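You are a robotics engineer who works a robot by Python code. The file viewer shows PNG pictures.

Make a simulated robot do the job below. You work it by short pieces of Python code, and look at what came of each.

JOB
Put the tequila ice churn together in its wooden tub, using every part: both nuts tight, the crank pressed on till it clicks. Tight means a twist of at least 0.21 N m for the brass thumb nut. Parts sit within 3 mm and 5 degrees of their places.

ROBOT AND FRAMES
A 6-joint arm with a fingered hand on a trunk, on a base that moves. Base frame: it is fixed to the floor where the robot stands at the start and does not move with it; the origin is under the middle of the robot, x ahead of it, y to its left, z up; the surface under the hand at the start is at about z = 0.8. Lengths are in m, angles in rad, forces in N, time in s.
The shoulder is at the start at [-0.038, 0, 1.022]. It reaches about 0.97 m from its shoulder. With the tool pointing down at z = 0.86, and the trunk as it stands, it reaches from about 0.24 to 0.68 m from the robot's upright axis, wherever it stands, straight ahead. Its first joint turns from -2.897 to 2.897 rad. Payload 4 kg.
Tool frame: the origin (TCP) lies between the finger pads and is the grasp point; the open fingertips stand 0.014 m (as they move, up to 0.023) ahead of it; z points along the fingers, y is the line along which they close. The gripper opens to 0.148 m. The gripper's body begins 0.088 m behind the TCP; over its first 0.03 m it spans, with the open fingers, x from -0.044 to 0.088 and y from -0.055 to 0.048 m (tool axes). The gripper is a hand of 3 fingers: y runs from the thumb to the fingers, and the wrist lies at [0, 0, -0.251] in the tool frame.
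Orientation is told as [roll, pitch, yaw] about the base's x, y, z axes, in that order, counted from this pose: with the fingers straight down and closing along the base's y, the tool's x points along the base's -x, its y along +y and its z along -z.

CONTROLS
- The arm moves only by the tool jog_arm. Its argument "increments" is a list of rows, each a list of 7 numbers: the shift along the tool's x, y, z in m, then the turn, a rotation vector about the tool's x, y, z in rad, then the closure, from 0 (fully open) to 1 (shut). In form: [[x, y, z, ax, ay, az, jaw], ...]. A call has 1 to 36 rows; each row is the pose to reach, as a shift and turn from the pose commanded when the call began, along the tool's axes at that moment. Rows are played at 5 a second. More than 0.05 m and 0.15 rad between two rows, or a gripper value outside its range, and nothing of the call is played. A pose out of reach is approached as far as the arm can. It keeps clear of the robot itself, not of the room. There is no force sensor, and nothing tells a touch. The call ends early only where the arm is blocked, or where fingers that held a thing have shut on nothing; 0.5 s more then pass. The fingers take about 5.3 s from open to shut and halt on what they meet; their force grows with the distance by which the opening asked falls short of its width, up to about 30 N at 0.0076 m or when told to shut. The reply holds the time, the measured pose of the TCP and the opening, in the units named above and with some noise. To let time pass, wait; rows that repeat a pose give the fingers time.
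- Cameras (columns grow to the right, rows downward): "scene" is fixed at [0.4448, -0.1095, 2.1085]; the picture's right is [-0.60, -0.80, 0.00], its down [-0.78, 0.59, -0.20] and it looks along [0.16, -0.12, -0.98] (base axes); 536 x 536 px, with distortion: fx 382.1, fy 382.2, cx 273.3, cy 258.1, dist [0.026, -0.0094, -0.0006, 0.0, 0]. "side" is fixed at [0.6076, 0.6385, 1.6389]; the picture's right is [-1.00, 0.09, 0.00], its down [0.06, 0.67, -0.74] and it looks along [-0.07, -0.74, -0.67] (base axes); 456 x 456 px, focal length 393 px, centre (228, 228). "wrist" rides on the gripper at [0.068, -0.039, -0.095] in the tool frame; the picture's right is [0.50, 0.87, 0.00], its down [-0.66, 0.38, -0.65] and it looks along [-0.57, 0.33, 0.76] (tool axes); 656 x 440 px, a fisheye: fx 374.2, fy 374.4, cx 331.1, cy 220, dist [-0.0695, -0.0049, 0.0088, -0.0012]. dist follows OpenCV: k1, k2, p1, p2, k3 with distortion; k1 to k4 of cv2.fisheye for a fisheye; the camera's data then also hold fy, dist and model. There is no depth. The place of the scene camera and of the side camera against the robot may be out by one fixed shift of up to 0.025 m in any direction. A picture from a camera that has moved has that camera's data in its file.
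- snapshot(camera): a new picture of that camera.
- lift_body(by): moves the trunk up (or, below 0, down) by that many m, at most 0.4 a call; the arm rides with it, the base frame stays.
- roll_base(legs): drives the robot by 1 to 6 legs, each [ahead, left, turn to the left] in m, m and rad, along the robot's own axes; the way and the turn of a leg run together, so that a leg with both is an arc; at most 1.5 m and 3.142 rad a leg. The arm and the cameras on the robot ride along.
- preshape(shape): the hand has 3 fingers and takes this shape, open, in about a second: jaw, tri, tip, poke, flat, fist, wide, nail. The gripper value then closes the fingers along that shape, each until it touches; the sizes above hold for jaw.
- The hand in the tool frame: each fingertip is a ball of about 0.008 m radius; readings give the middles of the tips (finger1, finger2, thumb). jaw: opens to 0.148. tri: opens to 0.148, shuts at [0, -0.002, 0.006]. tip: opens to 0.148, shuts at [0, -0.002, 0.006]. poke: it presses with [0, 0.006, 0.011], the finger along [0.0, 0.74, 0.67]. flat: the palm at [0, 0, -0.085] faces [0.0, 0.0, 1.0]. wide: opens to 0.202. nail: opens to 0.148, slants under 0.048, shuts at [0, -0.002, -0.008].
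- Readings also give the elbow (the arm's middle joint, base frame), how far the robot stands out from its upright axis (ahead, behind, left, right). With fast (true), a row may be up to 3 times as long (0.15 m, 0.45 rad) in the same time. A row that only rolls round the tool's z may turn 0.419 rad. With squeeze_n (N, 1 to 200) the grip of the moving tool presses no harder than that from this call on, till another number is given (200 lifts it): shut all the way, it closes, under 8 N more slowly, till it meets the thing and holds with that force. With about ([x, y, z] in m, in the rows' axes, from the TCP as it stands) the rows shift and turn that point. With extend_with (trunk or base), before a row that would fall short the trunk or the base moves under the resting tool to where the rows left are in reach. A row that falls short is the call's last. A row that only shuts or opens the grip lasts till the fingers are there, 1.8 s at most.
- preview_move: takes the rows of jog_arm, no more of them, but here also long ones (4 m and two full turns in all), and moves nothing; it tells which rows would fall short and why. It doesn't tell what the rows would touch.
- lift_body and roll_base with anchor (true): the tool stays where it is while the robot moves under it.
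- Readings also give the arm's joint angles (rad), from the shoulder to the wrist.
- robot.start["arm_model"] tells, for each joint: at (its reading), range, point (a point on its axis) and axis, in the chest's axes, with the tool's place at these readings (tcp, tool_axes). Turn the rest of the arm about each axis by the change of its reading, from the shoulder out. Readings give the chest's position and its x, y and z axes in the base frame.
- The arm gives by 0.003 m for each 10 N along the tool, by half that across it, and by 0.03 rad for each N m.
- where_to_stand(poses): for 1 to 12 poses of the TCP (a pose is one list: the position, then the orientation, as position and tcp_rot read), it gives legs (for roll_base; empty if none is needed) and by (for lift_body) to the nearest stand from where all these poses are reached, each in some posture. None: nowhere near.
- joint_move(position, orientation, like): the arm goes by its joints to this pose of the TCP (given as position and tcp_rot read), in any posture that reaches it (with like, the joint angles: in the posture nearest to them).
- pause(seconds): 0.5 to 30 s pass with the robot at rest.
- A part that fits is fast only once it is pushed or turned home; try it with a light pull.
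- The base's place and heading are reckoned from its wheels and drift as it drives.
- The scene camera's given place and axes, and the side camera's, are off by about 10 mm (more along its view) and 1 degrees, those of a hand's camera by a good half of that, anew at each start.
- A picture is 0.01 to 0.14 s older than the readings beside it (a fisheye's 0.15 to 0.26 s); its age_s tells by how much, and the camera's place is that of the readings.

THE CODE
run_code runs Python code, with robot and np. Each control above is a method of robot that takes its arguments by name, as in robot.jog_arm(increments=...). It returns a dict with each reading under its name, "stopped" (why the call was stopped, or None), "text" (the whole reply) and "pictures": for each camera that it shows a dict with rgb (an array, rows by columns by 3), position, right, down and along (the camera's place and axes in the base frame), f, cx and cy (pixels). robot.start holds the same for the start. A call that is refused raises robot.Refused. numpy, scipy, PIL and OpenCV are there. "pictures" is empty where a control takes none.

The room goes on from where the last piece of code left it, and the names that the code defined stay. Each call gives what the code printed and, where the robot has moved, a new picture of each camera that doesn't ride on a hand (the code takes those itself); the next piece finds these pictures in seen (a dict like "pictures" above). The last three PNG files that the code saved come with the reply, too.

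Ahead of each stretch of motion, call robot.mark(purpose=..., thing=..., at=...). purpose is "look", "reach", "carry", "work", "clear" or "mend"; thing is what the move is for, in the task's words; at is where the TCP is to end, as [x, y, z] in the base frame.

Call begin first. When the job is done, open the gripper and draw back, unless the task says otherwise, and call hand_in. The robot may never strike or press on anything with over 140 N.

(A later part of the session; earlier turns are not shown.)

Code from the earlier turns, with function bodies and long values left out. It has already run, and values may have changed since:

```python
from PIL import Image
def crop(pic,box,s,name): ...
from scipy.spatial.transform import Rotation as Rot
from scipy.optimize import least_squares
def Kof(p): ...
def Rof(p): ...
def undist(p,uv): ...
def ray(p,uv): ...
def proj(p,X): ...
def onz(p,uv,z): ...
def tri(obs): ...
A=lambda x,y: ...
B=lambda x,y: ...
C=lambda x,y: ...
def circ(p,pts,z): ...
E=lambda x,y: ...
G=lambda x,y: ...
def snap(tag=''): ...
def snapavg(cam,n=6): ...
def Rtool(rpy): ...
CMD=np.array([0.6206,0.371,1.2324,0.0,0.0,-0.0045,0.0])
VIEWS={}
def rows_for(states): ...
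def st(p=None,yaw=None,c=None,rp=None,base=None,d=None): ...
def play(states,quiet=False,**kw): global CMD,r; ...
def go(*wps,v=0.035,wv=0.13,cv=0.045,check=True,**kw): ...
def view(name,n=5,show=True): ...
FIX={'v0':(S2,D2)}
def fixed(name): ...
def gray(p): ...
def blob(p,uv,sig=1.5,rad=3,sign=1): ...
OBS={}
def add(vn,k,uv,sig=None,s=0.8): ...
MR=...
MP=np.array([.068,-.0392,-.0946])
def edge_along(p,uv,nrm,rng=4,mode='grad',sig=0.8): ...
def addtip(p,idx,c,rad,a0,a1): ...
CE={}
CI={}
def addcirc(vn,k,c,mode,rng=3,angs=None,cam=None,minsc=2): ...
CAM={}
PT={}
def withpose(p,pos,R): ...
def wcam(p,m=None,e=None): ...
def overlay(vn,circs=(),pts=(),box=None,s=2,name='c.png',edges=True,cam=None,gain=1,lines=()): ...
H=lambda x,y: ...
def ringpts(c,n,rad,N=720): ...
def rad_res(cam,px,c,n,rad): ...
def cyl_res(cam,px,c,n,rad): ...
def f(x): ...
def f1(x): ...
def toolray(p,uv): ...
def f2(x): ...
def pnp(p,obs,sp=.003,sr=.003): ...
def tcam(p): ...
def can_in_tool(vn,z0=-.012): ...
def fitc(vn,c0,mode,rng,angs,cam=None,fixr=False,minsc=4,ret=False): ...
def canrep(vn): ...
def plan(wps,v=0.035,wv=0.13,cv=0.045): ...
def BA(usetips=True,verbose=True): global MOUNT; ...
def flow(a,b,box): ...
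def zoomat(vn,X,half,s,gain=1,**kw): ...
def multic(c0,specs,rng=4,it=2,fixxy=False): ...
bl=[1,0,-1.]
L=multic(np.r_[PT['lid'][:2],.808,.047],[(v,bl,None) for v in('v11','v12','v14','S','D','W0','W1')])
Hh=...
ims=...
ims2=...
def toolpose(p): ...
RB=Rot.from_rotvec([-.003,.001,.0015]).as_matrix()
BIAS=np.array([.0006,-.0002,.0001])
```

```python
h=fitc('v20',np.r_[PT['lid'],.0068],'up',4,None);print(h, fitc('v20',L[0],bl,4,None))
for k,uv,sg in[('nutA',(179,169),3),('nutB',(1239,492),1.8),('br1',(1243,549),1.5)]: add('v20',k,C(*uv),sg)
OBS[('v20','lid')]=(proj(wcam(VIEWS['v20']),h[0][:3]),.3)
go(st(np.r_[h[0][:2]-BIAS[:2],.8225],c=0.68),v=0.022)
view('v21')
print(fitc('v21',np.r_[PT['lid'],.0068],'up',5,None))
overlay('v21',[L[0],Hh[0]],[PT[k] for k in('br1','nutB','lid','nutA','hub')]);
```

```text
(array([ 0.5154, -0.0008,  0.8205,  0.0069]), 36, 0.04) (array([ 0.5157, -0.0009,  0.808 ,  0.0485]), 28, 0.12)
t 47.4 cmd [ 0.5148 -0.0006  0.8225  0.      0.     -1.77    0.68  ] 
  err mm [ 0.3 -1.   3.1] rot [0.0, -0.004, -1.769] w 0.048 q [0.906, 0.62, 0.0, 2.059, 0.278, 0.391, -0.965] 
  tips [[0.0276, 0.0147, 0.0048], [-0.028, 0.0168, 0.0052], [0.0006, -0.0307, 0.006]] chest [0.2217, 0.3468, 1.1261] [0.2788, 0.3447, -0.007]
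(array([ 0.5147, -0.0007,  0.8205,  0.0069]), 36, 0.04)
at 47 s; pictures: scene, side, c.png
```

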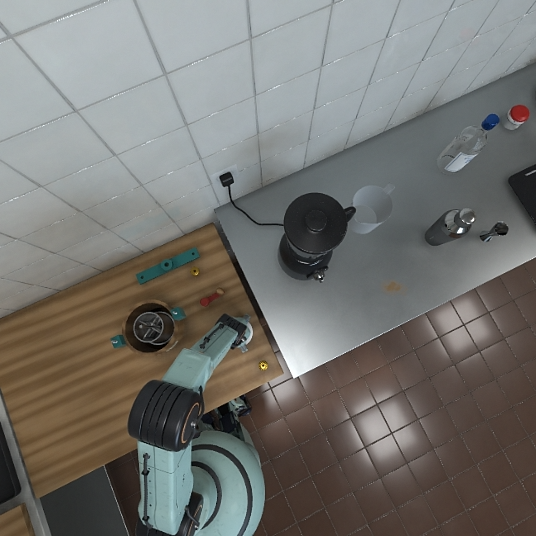

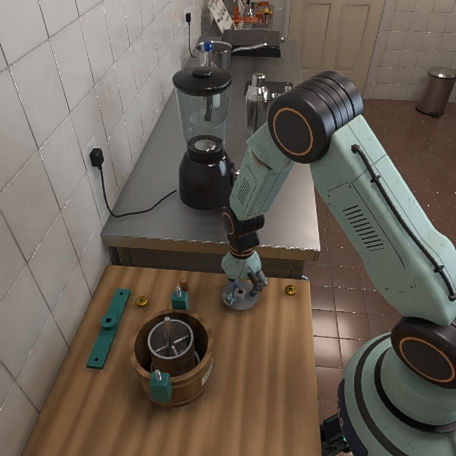

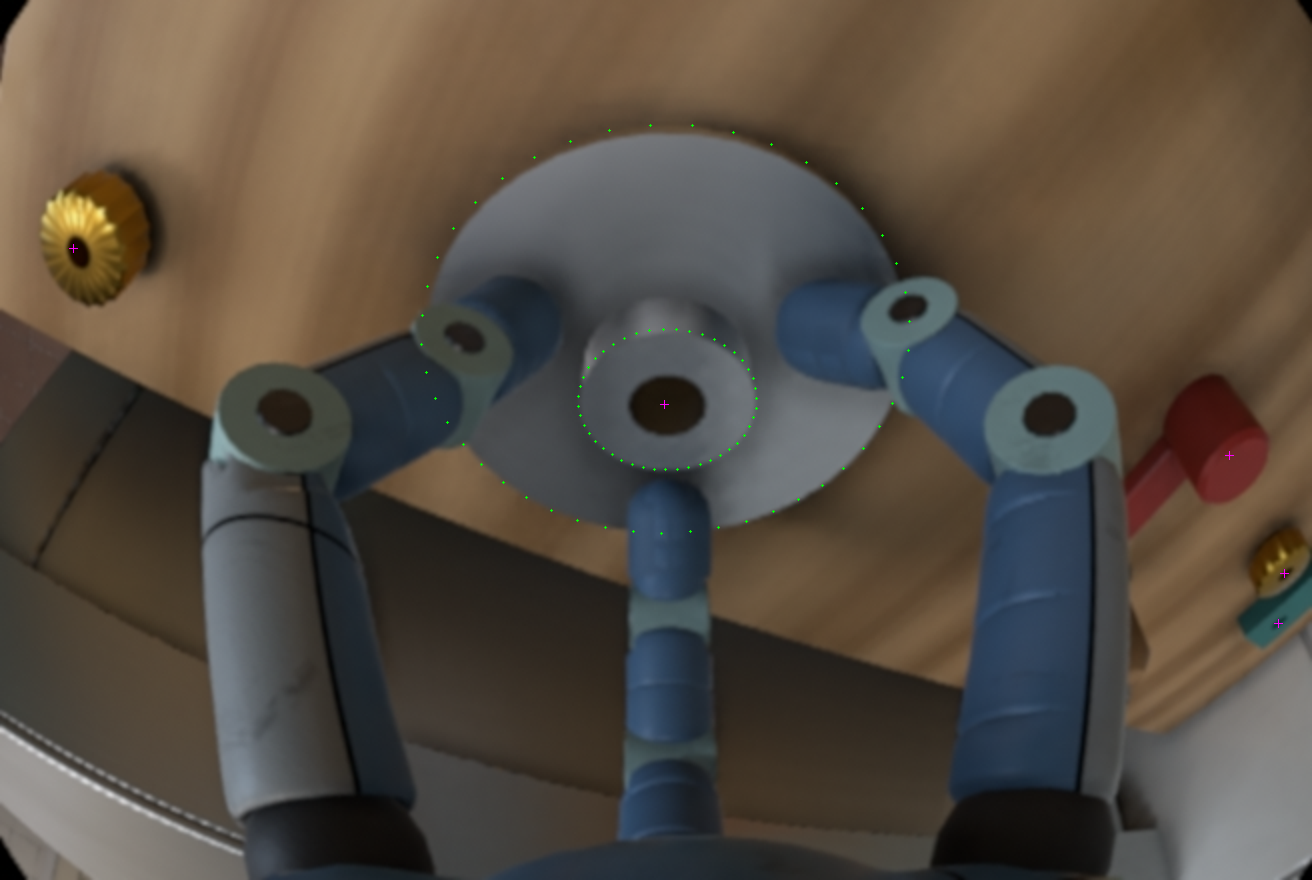

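```python
play([st(d=[0,0,.0015],c=0.70),st(d=[0,0,.0015],c=0.92)],squeeze_n=14)
view('v22');
```

```text
t 48.3 cmd [ 0.5148 -0.0006  0.824   0.      0.     -1.77    0.92  ] 
  err mm [-0.8  2.5 -0.5] rot [0.0, -0.004, -1.769] w 0.0364 q [0.904, 0.62, 0.0, 2.063, 0.281, 0.386, -0.969] 
  tips [[0.0178, 0.0099, 0.0033], [-0.0174, 0.0101, 0.0028], [0.0001, -0.0211, 0.004]] chest [0.2219, 0.3466, 1.1261] [0.2788, 0.3447, -0.007]
at 48 s; pictures: scene, side, c.png
```

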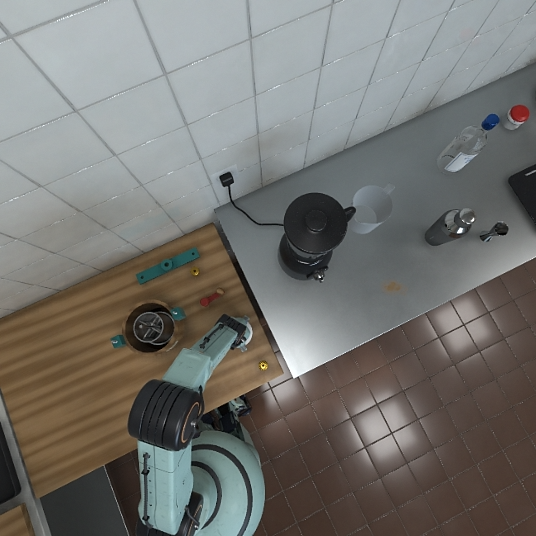

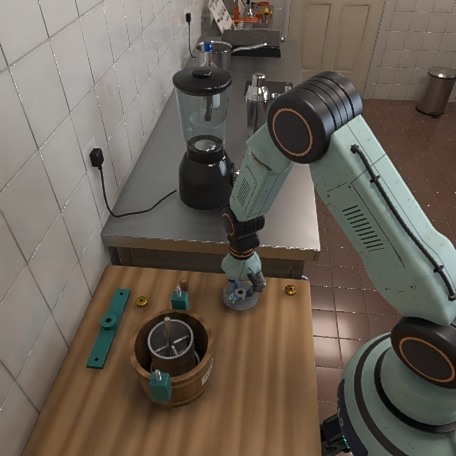

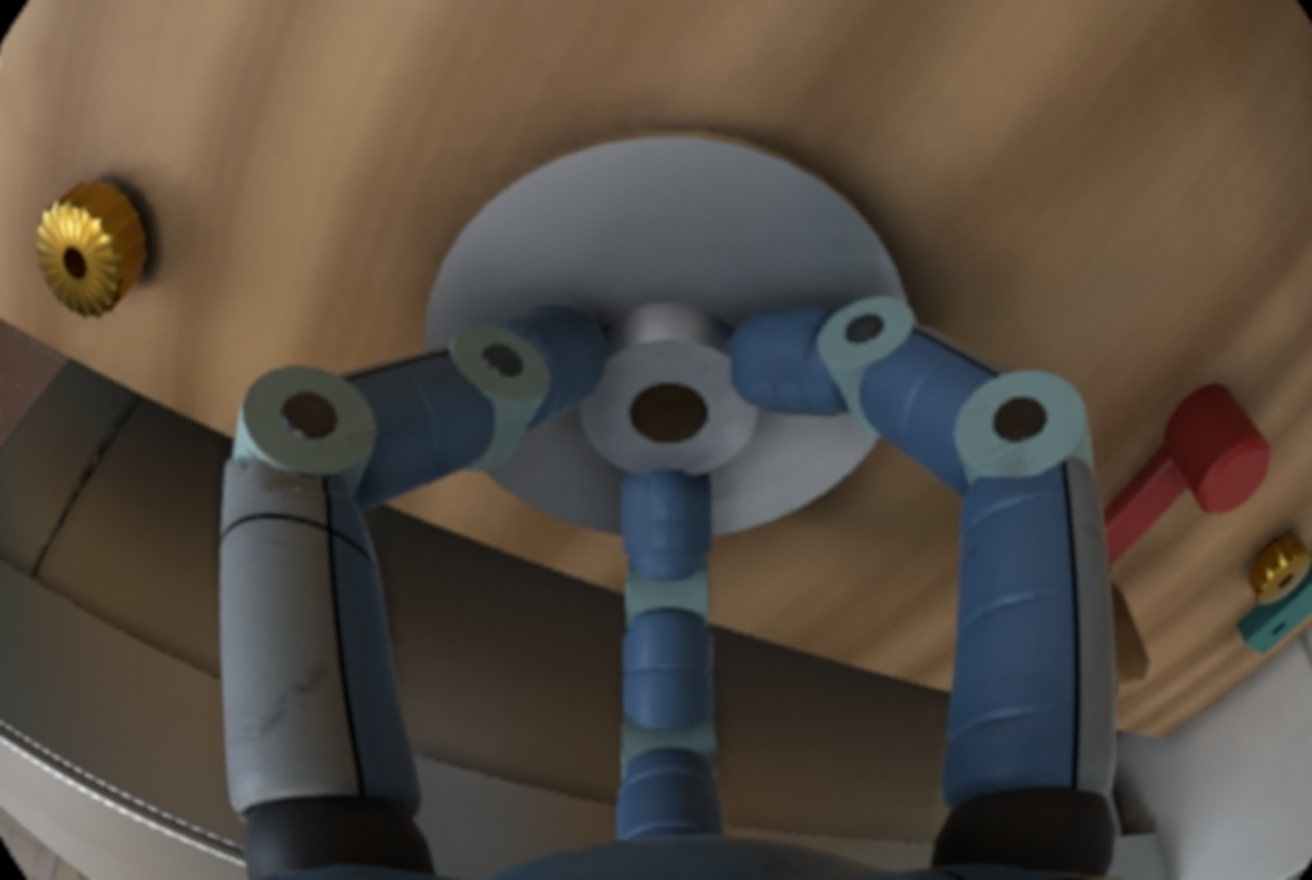

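```python
robot.mark(purpose='carry',thing='lid over the dasher shaft onto the can',at=[0.681,0.198,0.958])
go(st(d=[0,0,.022]),v=0.009)
view('v23')
def held(vn,z0,specs,x0=(0,0),rng=8):
    # specs: (dz along the axis, radius, mode, angles)
    p=VIEWS[vn];q=tcam(p);x=np.r_[x0,z0,0,0]
    for it in range(2):
        E=[(dz,rad,addcirc(vn,None,np.r_[x[:2],x[2]+dz,rad],m,rng if it==0 else 4,angs=a,cam=q,minsc=3)) for dz,rad,m,a in specs]
        def f(x):
            n=np.array([x[3],x[4],1.]);n/=np.linalg.norm(n);return np.concatenate([rad_res(q,e,x[:3]+dz*n,n,rad)*1e3 for dz,rad,e in E])
        s=least_squares(f,x,loss='cauchy',f_scale=.2,x_scale=[.001,.001,.001,.02,.02]);x=s.x
    return x,round(float(np.median(np.abs(s.fun))),3)
LS=[(0,.0069,'up',None),(.0125,.0484,bl,np.r_[-80:20:5,75:125:5,175:225:5])]
for v,z in(('v20',.052),('v21',.003),('v22',.003),('v23',.003)): print(v,held(v,z,LS))
```

```text
t 49.8 cmd [ 0.5148 -0.0006  0.846   0.      0.     -1.77    0.92  ] 
  err mm [0.3 0.2 0.3] rot [0.0, -0.004, -1.769] w 0.0353 q [0.909, 0.567, 0.0, 2.068, 0.253, 0.433, -0.942] 
  tips [[0.0178, 0.0099, 0.0033], [-0.017, 0.0099, 0.0039], [0.0008, -0.0204, 0.0042]] chest [0.2219, 0.3464, 1.1261] [0.2788, 0.3447, -0.007]
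v20 (array([-0.0006,  0.0009,  0.0515,  0.0028,  0.0094]), 0.07)
v21 (array([-0.0011,  0.0001,  0.0049, -0.001 ,  0.0119]), 0.079)
v22 (array([-0.001 ,  0.0003,  0.0028,  0.001 ,  0.0119]), 0.1)
v23 (array([-0.0008,  0.0007,  0.0039, -0.0027,  0.0125]), 0.097)
at 50 s; pictures: scene, side, c.png
```

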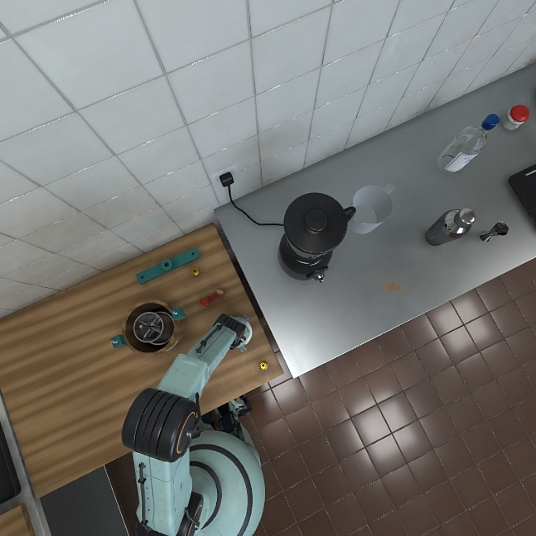

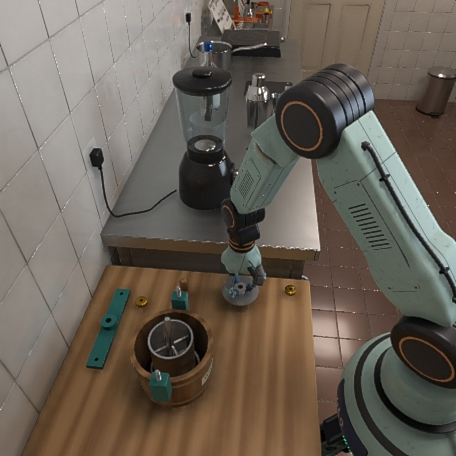

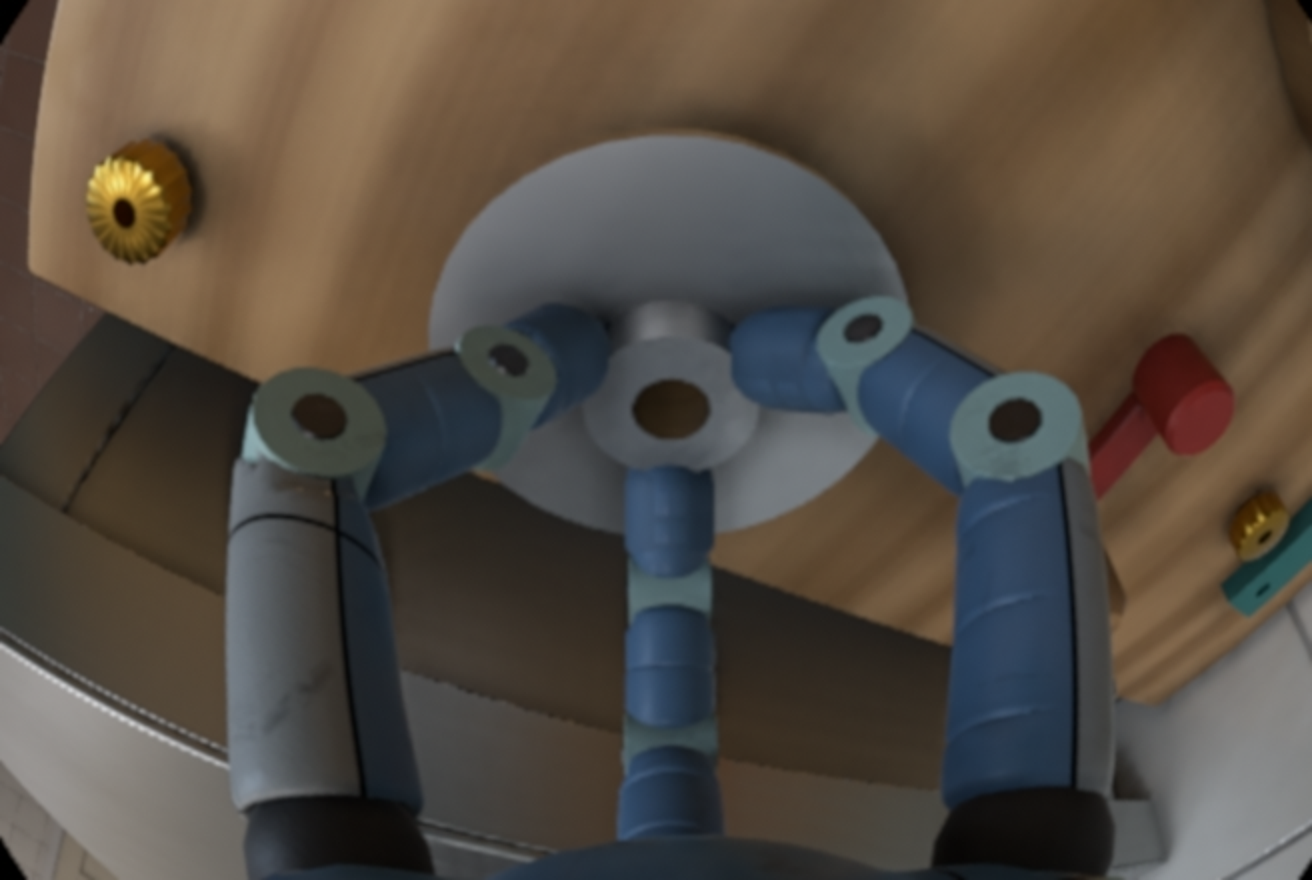

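```python
go(st([.53,.02,.90]),v=0.025)
view('v24'); print(held('v24',.004,LS))
add('v18','shaft2',(200+557.5/4-.5,20+966/4-.5),s=.5);add('v19','shaft2',C(678,347),s=.5)
add('v18','brc',(200+953/4,20+925/4),3.5)
for k,uv,sg in[('nutA',(117,325),1.8),('nutB',(700,471),2.2),('br1',(761,518),2),('brc',(858,438),3),('stud1',(517,529),None),('t3',(889,708),None)][:-1]: add('v19',k,C(*uv),sg)
addcirc('v18','can3',CI['can3'],'ridge',2.5,angs=np.r_[20:200:8,250:275:8,305:335:8],cam=wcam(VIEWS['v18']))
addcirc('v19','can3',CI['can3'],'ridge',3,angs=np.r_[0:215:8,245:275:8,305:335:8],cam=wcam(VIEWS['v19']))
# wide rims: use the mean of both edges, not the ridge filter
def midrim(vn,k,angs,half):
    q=CAM[vn] if vn in CAM else wcam(VIEWS[vn]); c=CI[k]; out=[]
    ci=fitc(vn,np.r_[c[:3],c[3]-half],'up',4,angs,cam=q)[0]
    for a in angs:
        i=addcirc(vn,None,ci,'up',1.5,angs=[a],cam=q);o=addcirc(vn,None,ci+[0,0,0,2*half],'down',2.5,angs=[a],cam=q)
        if len(i) and len(o): out.append((i[0]+o[0])/2)
    CE[(vn,k)]=np.array(out)
midrim('v18','can3',np.r_[20:200:8,250:275:8,305:335:8],.0018);midrim('v19','can3',np.r_[0:215:8,245:275:8,305:335:8],.0018)
midrim('v10','can3',np.r_[0:360:10],.0018);midrim('v2','can',np.r_[0:360:10],.0018);midrim('v15','can3',np.r_[0:220:8],.0018)
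BA()
```

```text
t 51.1 cmd [ 0.53  0.02  0.9   0.    0.   -1.77  0.92] 
  err mm [1.3 0.8 0.6] rot [0.0, -0.004, -1.769] w 0.0353 q [0.866, 0.428, 0.0, 2.086, 0.195, 0.545, -0.834] 
  tips [[0.0178, 0.0099, 0.0033], [-0.017, 0.0099, 0.0039], [0.0008, -0.0204, 0.0042]] chest [0.2219, 0.3464, 1.1261] [0.2788, 0.3447, -0.007]
(array([-0.0007,  0.0006,  0.0037, -0.0075,  0.0091]), 0.115)
D [ 1.9  7.8 -8.2 -0.7  3.3 -0.6] {}
S [-10.6  18.8  -4.3   1.1  -3.3   1.3] {}
W0 [-0.   0.   0.3  0.4 -0.2 -0.1] {'stud2': [-0.5, 2.4]}
W1 [ 1.5  0.1 -0.5  0.8  0.5  0.6] {'stud2': [0.1, 2.3]}
v0 [ 0.6 -1.1  0.1 -1.6 -0.7 -0.8] {'stud2': [0.7, -1.1], 't2': [-0.8, 0.2]}
v1 [-0.4  0.4 -0.1  2.5  2.9  1.1] {'shaft': [-0.9, 0.2]}
v10 [ 1.3 -1.6 -3.6 -1.6 -2.9 -0.2] {'shaft': [1.1, -0.2]}
v11 [ 0.5  0.  -0.1  0.2 -0.2  0.4] {'stud2': [-0.1, 1.2]}
v12 [ 0.3 -0.2  0.1 -0.1 -0.3  1.1] {}
v13 [ 0.5  0.2  0.   0.1 -0.3  0.2] {}
v14 [-0.3  0.   0.3 -0.1  1.2 -0.7] {'t3': [0.2, 1.8]}
v18 [-0.2 -0.1  0.1 -0.2 -0.   0. ] {}
v19 [-1.5  0.3 -0.9  0.1 -0.5 -0.1] {}
v2 [-2.3  0.5  2.4 -0.8  4.1  3. ] {'t3': [0.1, -1.2]}
v20 [-0.3 -0.3 -0.3 -0.1  0.  -0.4] {}
v4 [-1.6 -0.7  3.   0.5  0.5  0.3] {'stud1': [-0.1, 1.9]}

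cost 87.07288595135759 mount [ 0.0039 -0.0054 -0.0082 -0.0086  0.0009 -0.0061  0.0033  0.0021 -0.0054  0.0089] 
sd [0.0003 0.0003 0.0005 0.0013 0.0013 0.0015 0.0013 0.0013 0.0019 0.0002]
br1 [ 0.8252 -0.031   0.8112]; br2 [0.8617 0.155  0.812 ]; brc [0.8428 0.0615 0.8277]; hub [0.6633 0.0327 0.8183]; lid [ 0.5147 -0.0001  0.8221]; nutA [ 0.3806 -0.0028  0.8151]; nutB [ 0.7716 -0.0012  0.8149]; shaft [0.5192 0.2487 0.9835]; shaft2 [0.6823 0.1974 1.0045]; stud1 [0.6629 0.105  0.9834]; stud2 [0.6997 0.2912 0.9834]; t1 [0.9678 0.2576 0.9327]; t2 [1.0019 0.4086 0.9282]; t3 [0.9382 0.1059 0.9323]; tbr [ 0.8792 -0.1451  0.8024]; 
can [0.8658 0.2717 0.9234 0.0432]
can3 [0.6814 0.1979 0.939  0.0432]
ring [0.6814 0.1983 0.8315 0.0518]
at 51 s; pictures: scene, side, c.png
```

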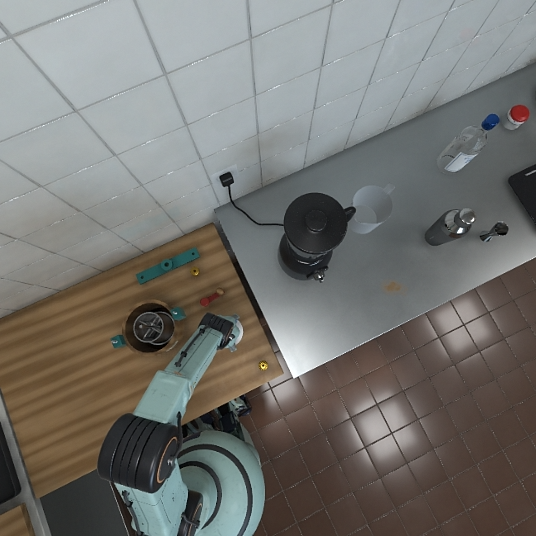

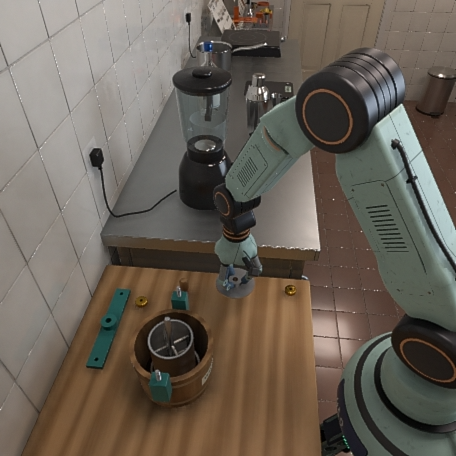

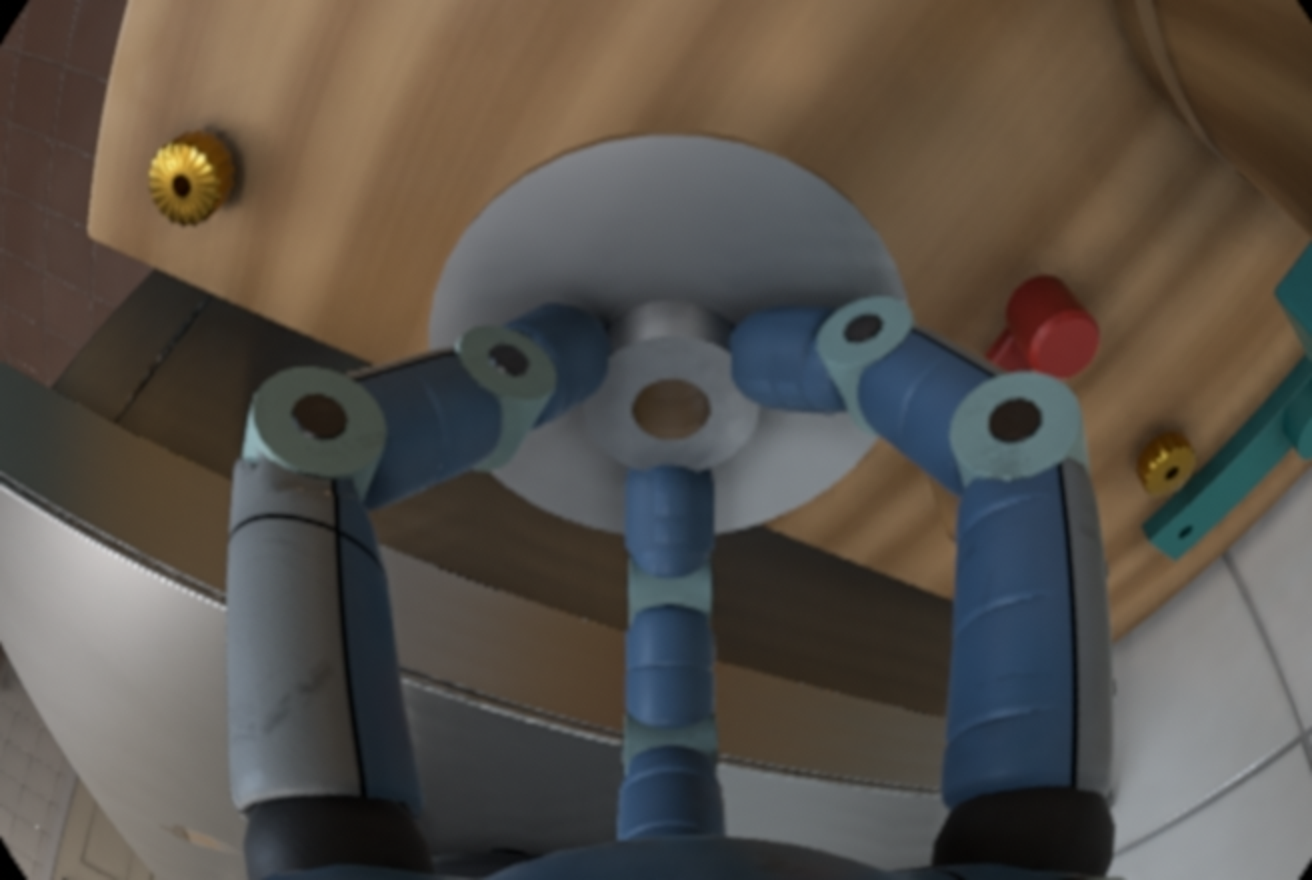

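```python
VIEWS['D20']=FIX['v20'][1];VIEWS['S20']=FIX['v20'][0];CAM['D20']=CAM['D'];CAM['S20']=CAM['S']
Image.fromarray(np.hstack([zoomat(v,PT['shaft2'],20,12,1.3,pts=[PT['shaft2']]) for v in('D20','S20','v19')])).save('a.png')
hx=held('v24',.004,LS)[0]
Rt=RB@Rtool(CMD[3:6]); off=Rt@np.r_[hx[:2],hx[2]]+BIAS; print(hx,off)
xy=np.array([.682,.198])-off[:2]
go(st([.555,.075,1.01]),st([.62,.155,1.048]),st(np.r_[xy,1.036]),v=0.032)
view('v25');fixed('v25');print(held('v25',.004,LS))
print(fitc('v25',np.r_[CI['can3'][:3],.0414],'up',4,np.r_[50:170:4]),fitc('v25',np.r_[CI['can3'][:3],.045],'down',4,np.r_[50:170:4]))
overlay('v25',[CI['can3'],CI['ring']],[PT[k] for k in('stud1','stud2','br1','brc','br2','nutB','nutA','shaft2')]);
```

```text
[-0.0007  0.0006  0.0038 -0.0092  0.0109] [ 0.0011 -0.001  -0.0037]
t 53.9 cmd [ 0.6809  0.199   1.036   0.      0.     -1.77    0.92  ] 
  err mm [1.1 0.4 2.5] rot [-0.002, -0.002, -1.769] w 0.0354 q [0.34, 0.195, 0.0, 1.888, 0.054, 0.93, -0.176] 
  tips [[0.0178, 0.0099, 0.0033], [-0.017, 0.0099, 0.0039], [0.0008, -0.0204, 0.0042]] chest [0.2219, 0.3466, 1.1261] [0.2788, 0.3447, -0.007]
(array([-0.001 ,  0.0009,  0.0043, -0.0098,  0.0171]), 0.106)
(array([0.6819, 0.1987, 0.939 , 0.0409]), 29, 0.03) (array([0.6821, 0.1981, 0.939 , 0.0452]), 30, 0.06)
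at 54 s; pictures: scene, side, a.png, c.png
```

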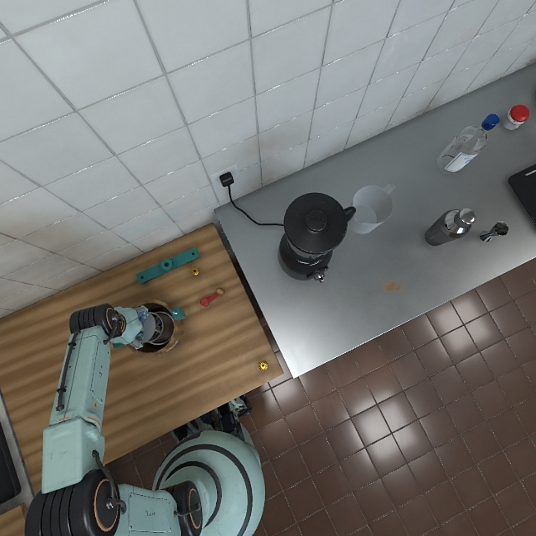

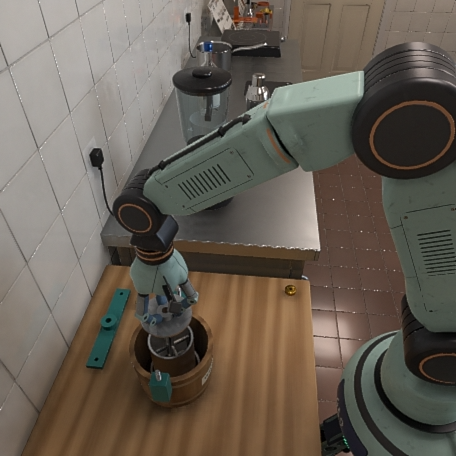

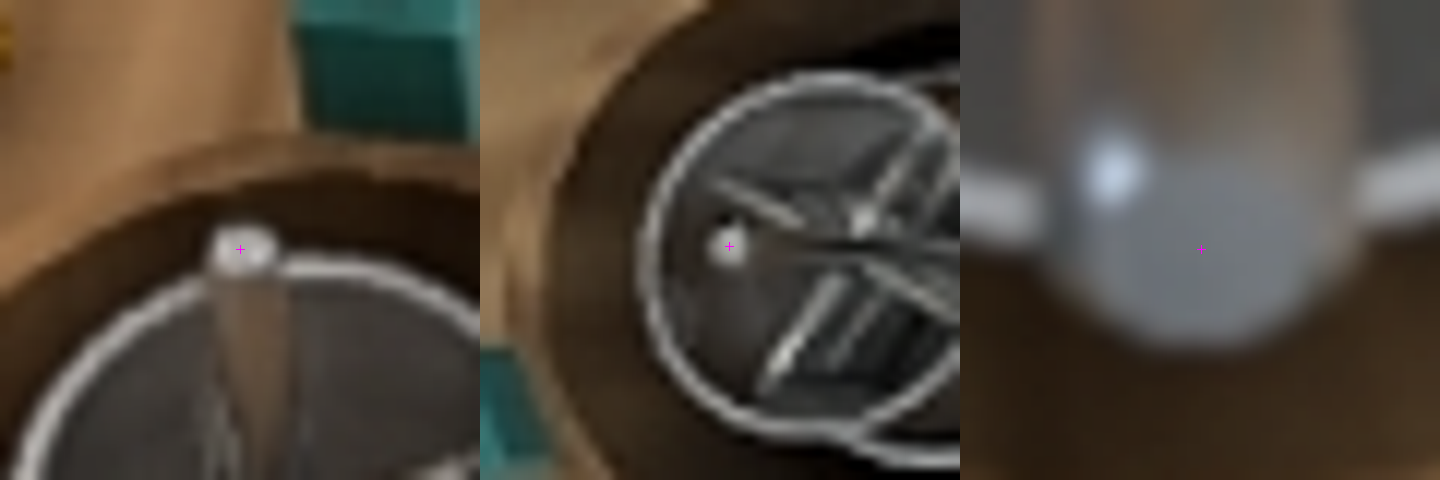

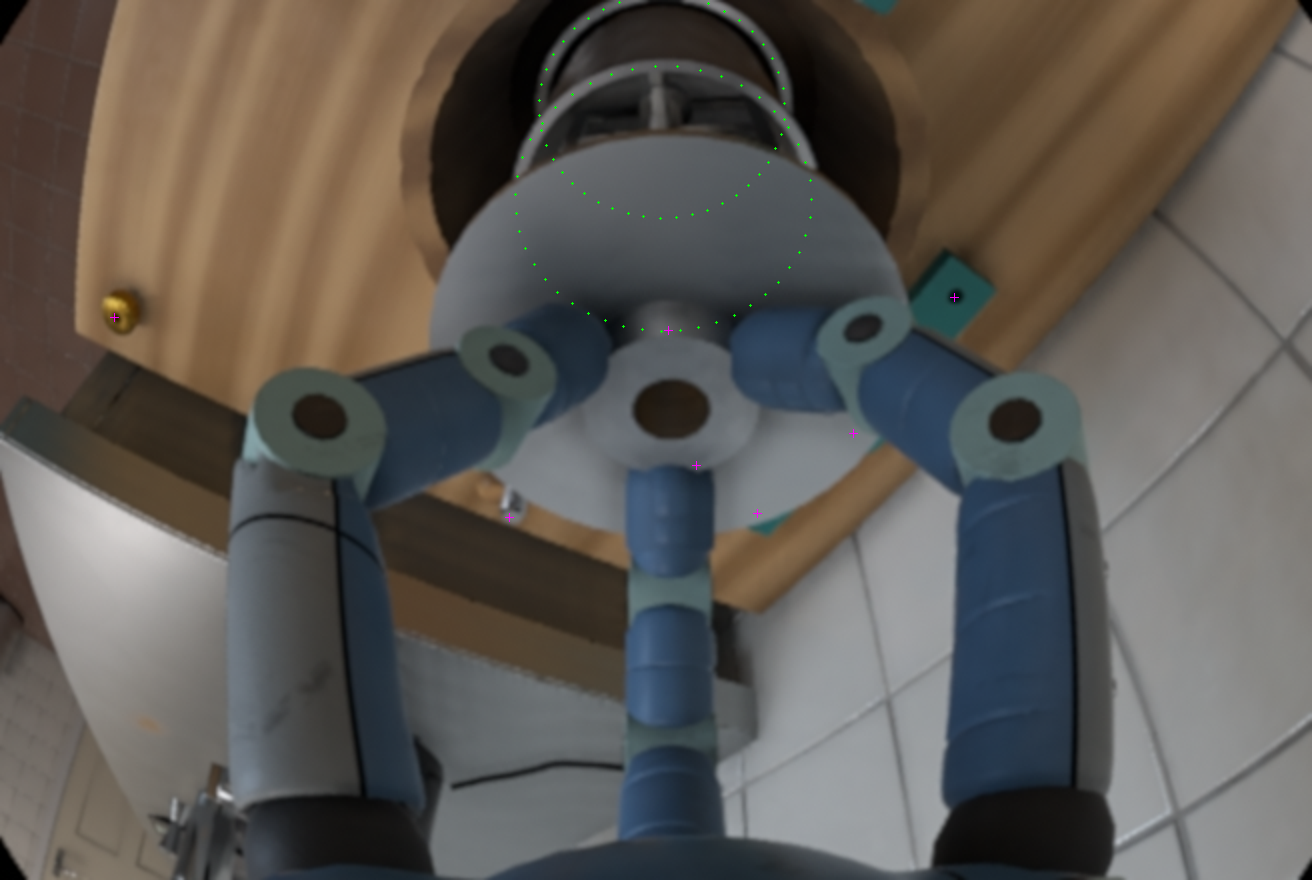

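```python
go(st([.6814,.1991,1.003]),v=0.009)
view('v26');print(held('v26',.004,LS[1:]))
print(fitc('v26',np.r_[CI['can3'][:3],.045],'down',4,np.r_[60:160:4],fixr=True))
overlay('v26',[CI['can3'],CI['ring']],[PT[k] for k in('stud1','stud2','br1','brc','br2','nutB','nutA','shaft2')]);
```

```text
t 55.4 cmd [ 0.6814  0.1991  1.003   0.      0.     -1.77    0.92  ] 
  err mm [ 1.   0.7 -0.9] rot [-0.002, 0.0, -1.769] w 0.0354 q [0.337, 0.248, 0.0, 1.927, 0.059, 0.841, -0.182] 
  tips [[0.0178, 0.0103, 0.0051], [-0.0168, 0.0107, 0.0044], [0.0008, -0.0204, 0.0042]] chest [0.222, 0.3465, 1.1261] [0.2788, 0.3447, -0.007]
(array([-0.0008,  0.001 ,  0.0036,  0.0022,  0.0198]), 0.067)
(array([0.6815, 0.198 , 0.939 , 0.045 ]), 25, 0.05)
at 55 s; pictures: scene, side, c.png
```

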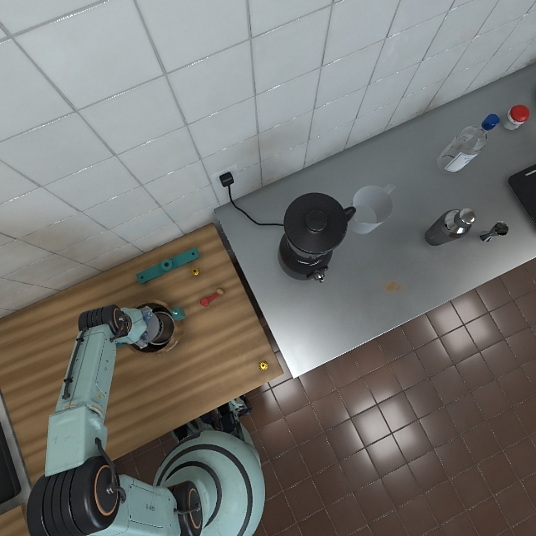

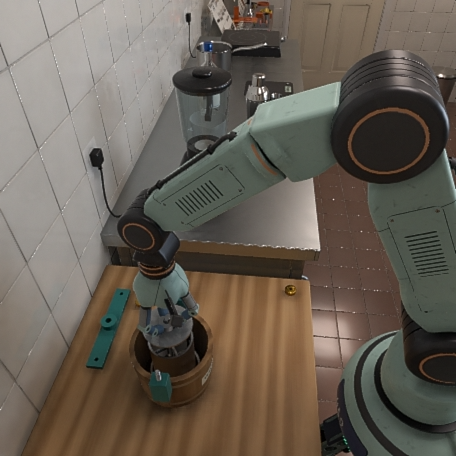

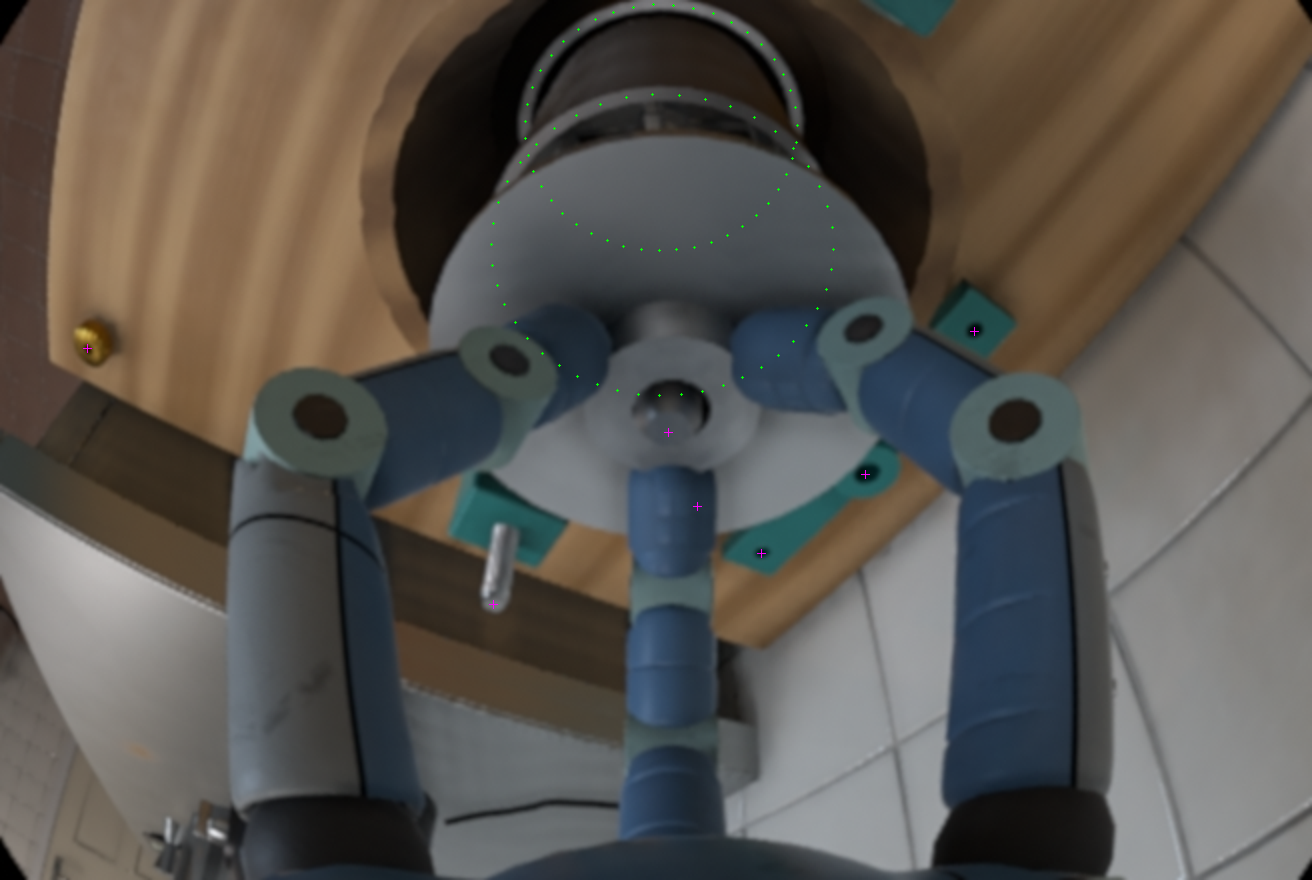

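```python
go(st([.6803,.1992,.9595]),v=0.014)
view('v27');print(held('v27',.004,LS[1:]))
def locate(vn,items,circs=(),sp=.003,sr=.001):
    p=VIEWS[vn];q=wcam(p);obs=[]
    for k,sg in items:
        u=blob(p,proj(q,PT[k]),sg,4);obs.append((PT[k],np.array(u),.4))
    e,rs=pnp(p,obs,sp,sr);return e,rs
for v in('v26','v27'): 
    VIEWS[v]['wt']=[0,0,1.];print(locate(v,[('br1',2),('nutA',2),('brc',3)]))
overlay('v27',[CI['can3'],CI['ring']],[PT[k] for k in('stud1','stud2','br1','brc','br2','nutB','nutA','shaft2')]);
fixed('v27');crop(FIX['v27'][1],(125,280,225,400),7,'a.png')
```

```text
t 57.0 cmd [ 0.6803  0.1992  0.9595  0.      0.     -1.77    0.92  ] 
  err mm [0.8 1.  2.1] rot [-0.002, 0.002, -1.767] w 0.0348 q [0.333, 0.314, 0.0, 1.967, 0.068, 0.735, -0.188] 
  tips [[0.0168, 0.0107, 0.0034], [-0.0176, 0.0107, 0.0043], [0.0008, -0.0204, 0.0042]] chest [0.2217, 0.3464, 1.1261] [0.2788, 0.3447, -0.007]
(array([-0.0014,  0.0012,  0.0038,  0.081 ,  0.0109]), 0.104)
(array([ 0.0006,  0.0006,  0.0002,  0.0001, -0.0002, -0.0003]), array([-1. , -0.4,  0.1, -0.3,  0.7,  0.7]))
(array([-0.0005,  0.0006,  0.0011,  0.    , -0.0002, -0.0003]), array([-0.9,  0.1,  0.1, -0.3,  0.6,  0.2]))
at 57 s; pictures: scene, side, c.png, a.png
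```

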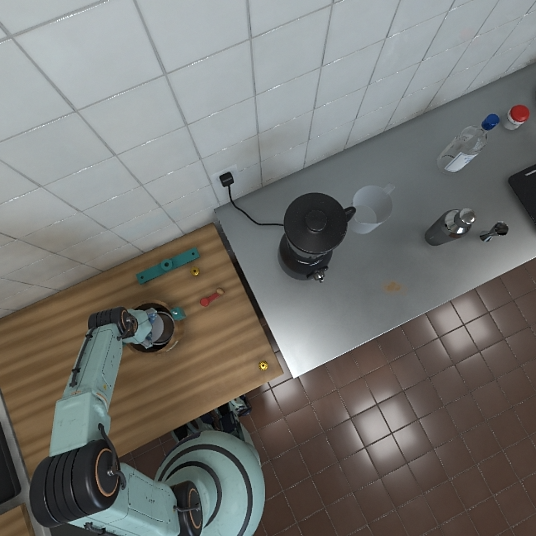

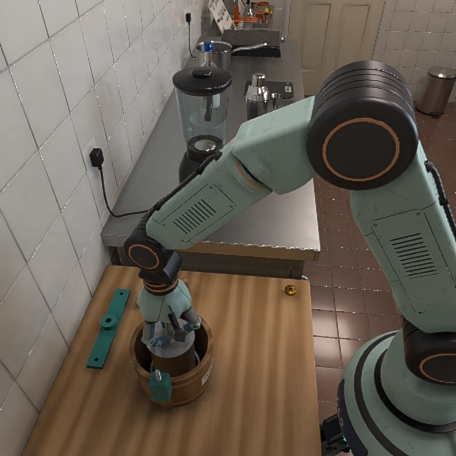

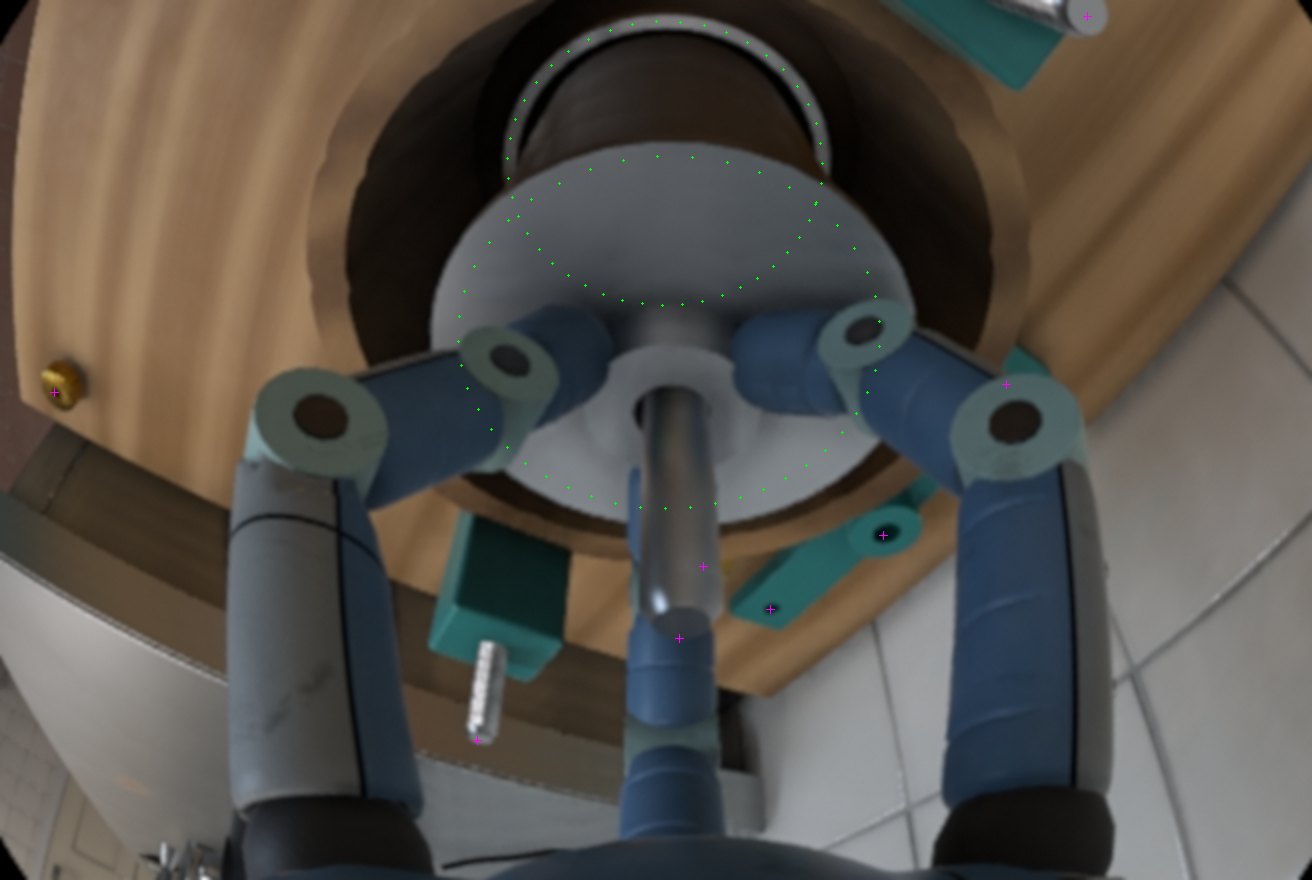

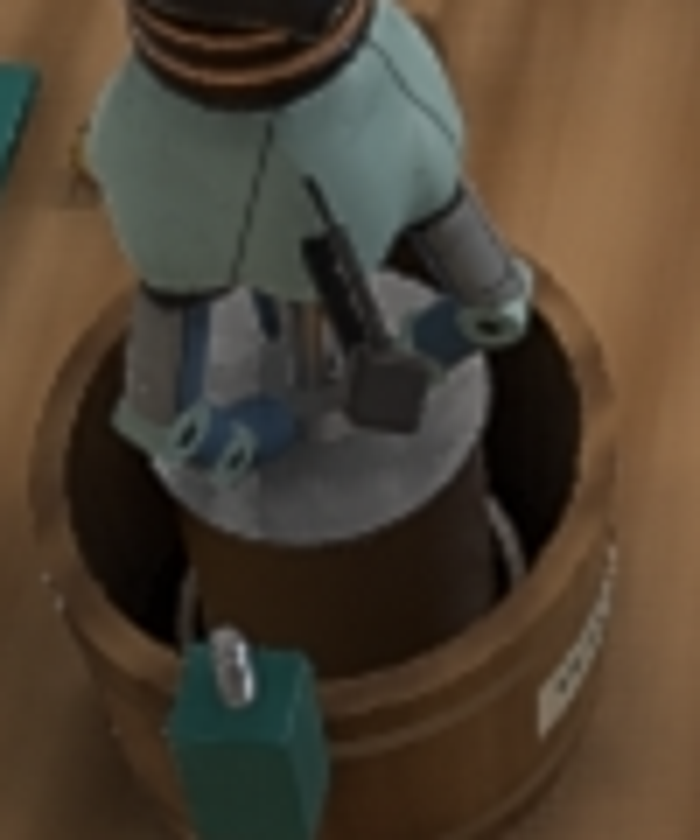

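```python
play([st([.6801,.1980,.9608]),st([.680,.1973,.9605]),st([.680,.1975,.9590]),st([.680,.1976,.9585])])
view('v28');print(held('v28',.004,LS[1:]))
VIEWS['v28']['wt']=[0,0,1.];print(locate('v28',[('br1',2),('nutA',2),('brc',3)]))
overlay('v28',[CI['can3'],CI['ring']],[PT[k] for k in('stud1','stud2','br1','brc','br2','nutB','nutA','shaft2')]);
```

```text
t 58.0 cmd [ 0.68    0.1976  0.9585  0.      0.     -1.77    0.92  ] 
  err mm [ 0.5 -0.7  0.2] rot [-0.002, 0.0, -1.767] w 0.0349 q [0.337, 0.318, 0.0, 1.97, 0.066, 0.728, -0.19] 
  tips [[0.0168, 0.0107, 0.0034], [-0.0176, 0.0107, 0.0043], [0.0008, -0.0204, 0.0042]] chest [0.222, 0.3465, 1.1261] [0.2788, 0.3447, -0.007]
(array([-0.0006,  0.0008,  0.0019,  0.0351, -0.0071]), 0.083)
(array([-0.0007,  0.0014,  0.0006,  0.    , -0.0002, -0.0003]), array([-1.7,  0.1,  0.1, -0.2,  1. ,  0.1]))
at 58 s; pictures: scene, side, c.png
```

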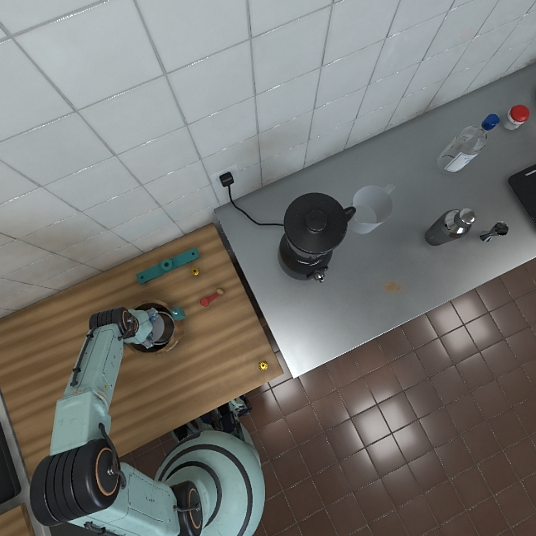

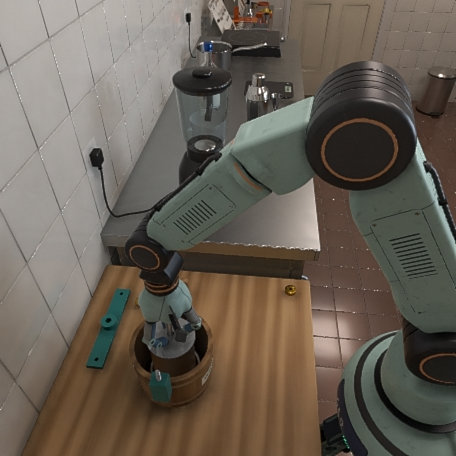

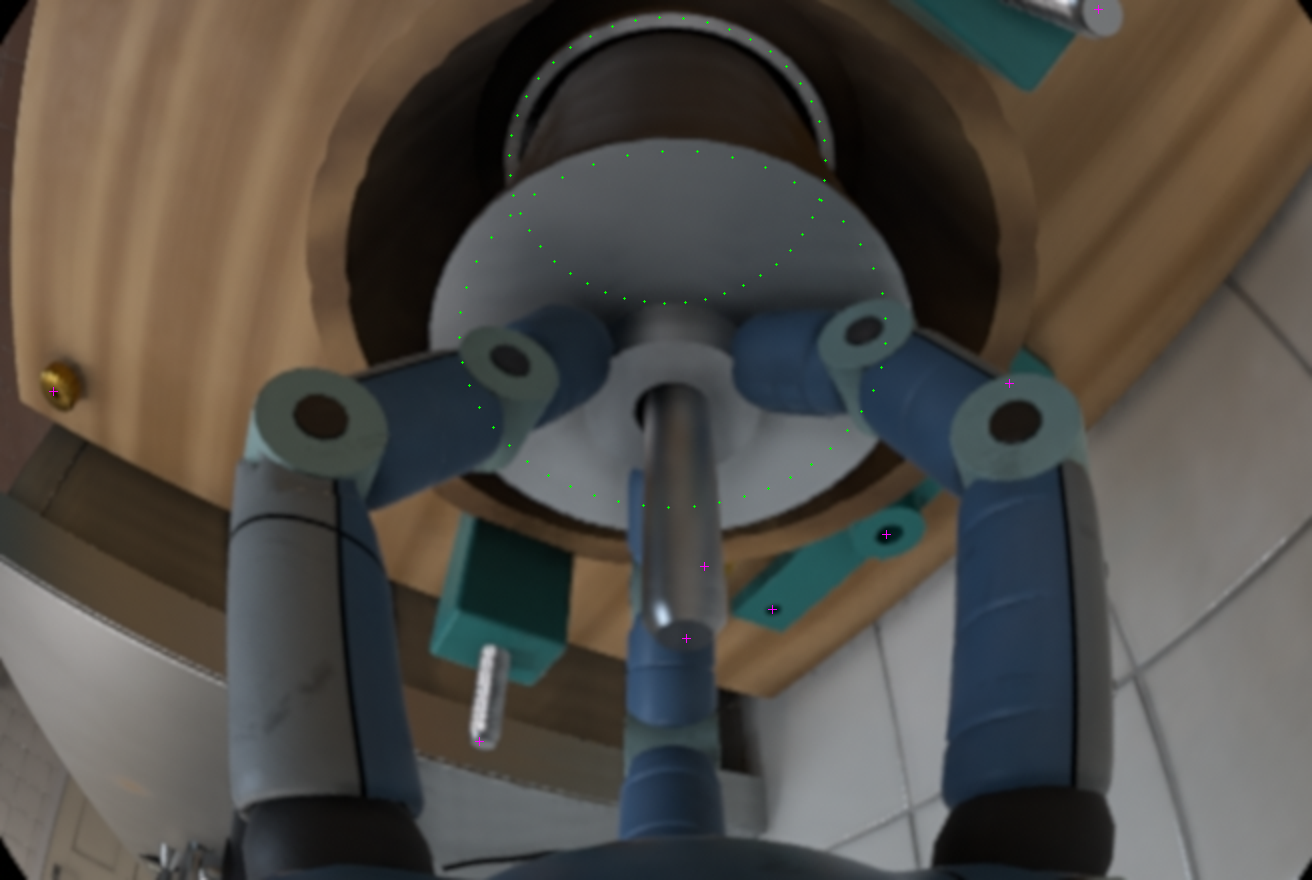

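```python
play([st([.6802,.1976,.957]),st([.6802,.1976,.9557]),st([.6802,.1976,.9555])])
view('v29');print(held('v29',.004,LS[1:]))
VIEWS['v29']['wt']=[0,0,1.];print(locate('v29',[('br1',2),('nutA',2),('brc',3)]))
print(flow('v28','v29',(530,0,570,25)),flow('v28','v29',(225,340,260,380)))
overlay('v29',[CI['can3'],CI['ring']],[PT[k] for k in('stud1','stud2','br1','brc','br2','nutB','nutA','shaft2')]);
```

```text
t 58.6 cmd [ 0.6802  0.1976  0.9555  0.      0.     -1.77    0.92  ] 
  err mm [0.9 1.3 1.9] rot [-0.001, -0.001, -1.771] w 0.035 q [0.335, 0.321, 0.0, 1.97, 0.066, 0.723, -0.188] 
  tips [[0.0182, 0.0112, 0.0024], [-0.0171, 0.0113, 0.0044], [0.0008, -0.0204, 0.0042]] chest [0.2218, 0.3466, 1.1261] [0.2788, 0.3447, -0.007]
(array([-0.0003,  0.0005,  0.001 ,  0.0161, -0.0082]), 0.098)
(array([-0.0001,  0.0016,  0.0017, -0.    , -0.0004, -0.0004]), array([-1.3,  0.4,  0.2, -0.5,  0.8,  0. ]))
(array([2.19, 0.5 ]), 0.996) (array([-1.73,  3.26]), 0.992)
at 59 s; pictures: scene, side, c.png
```

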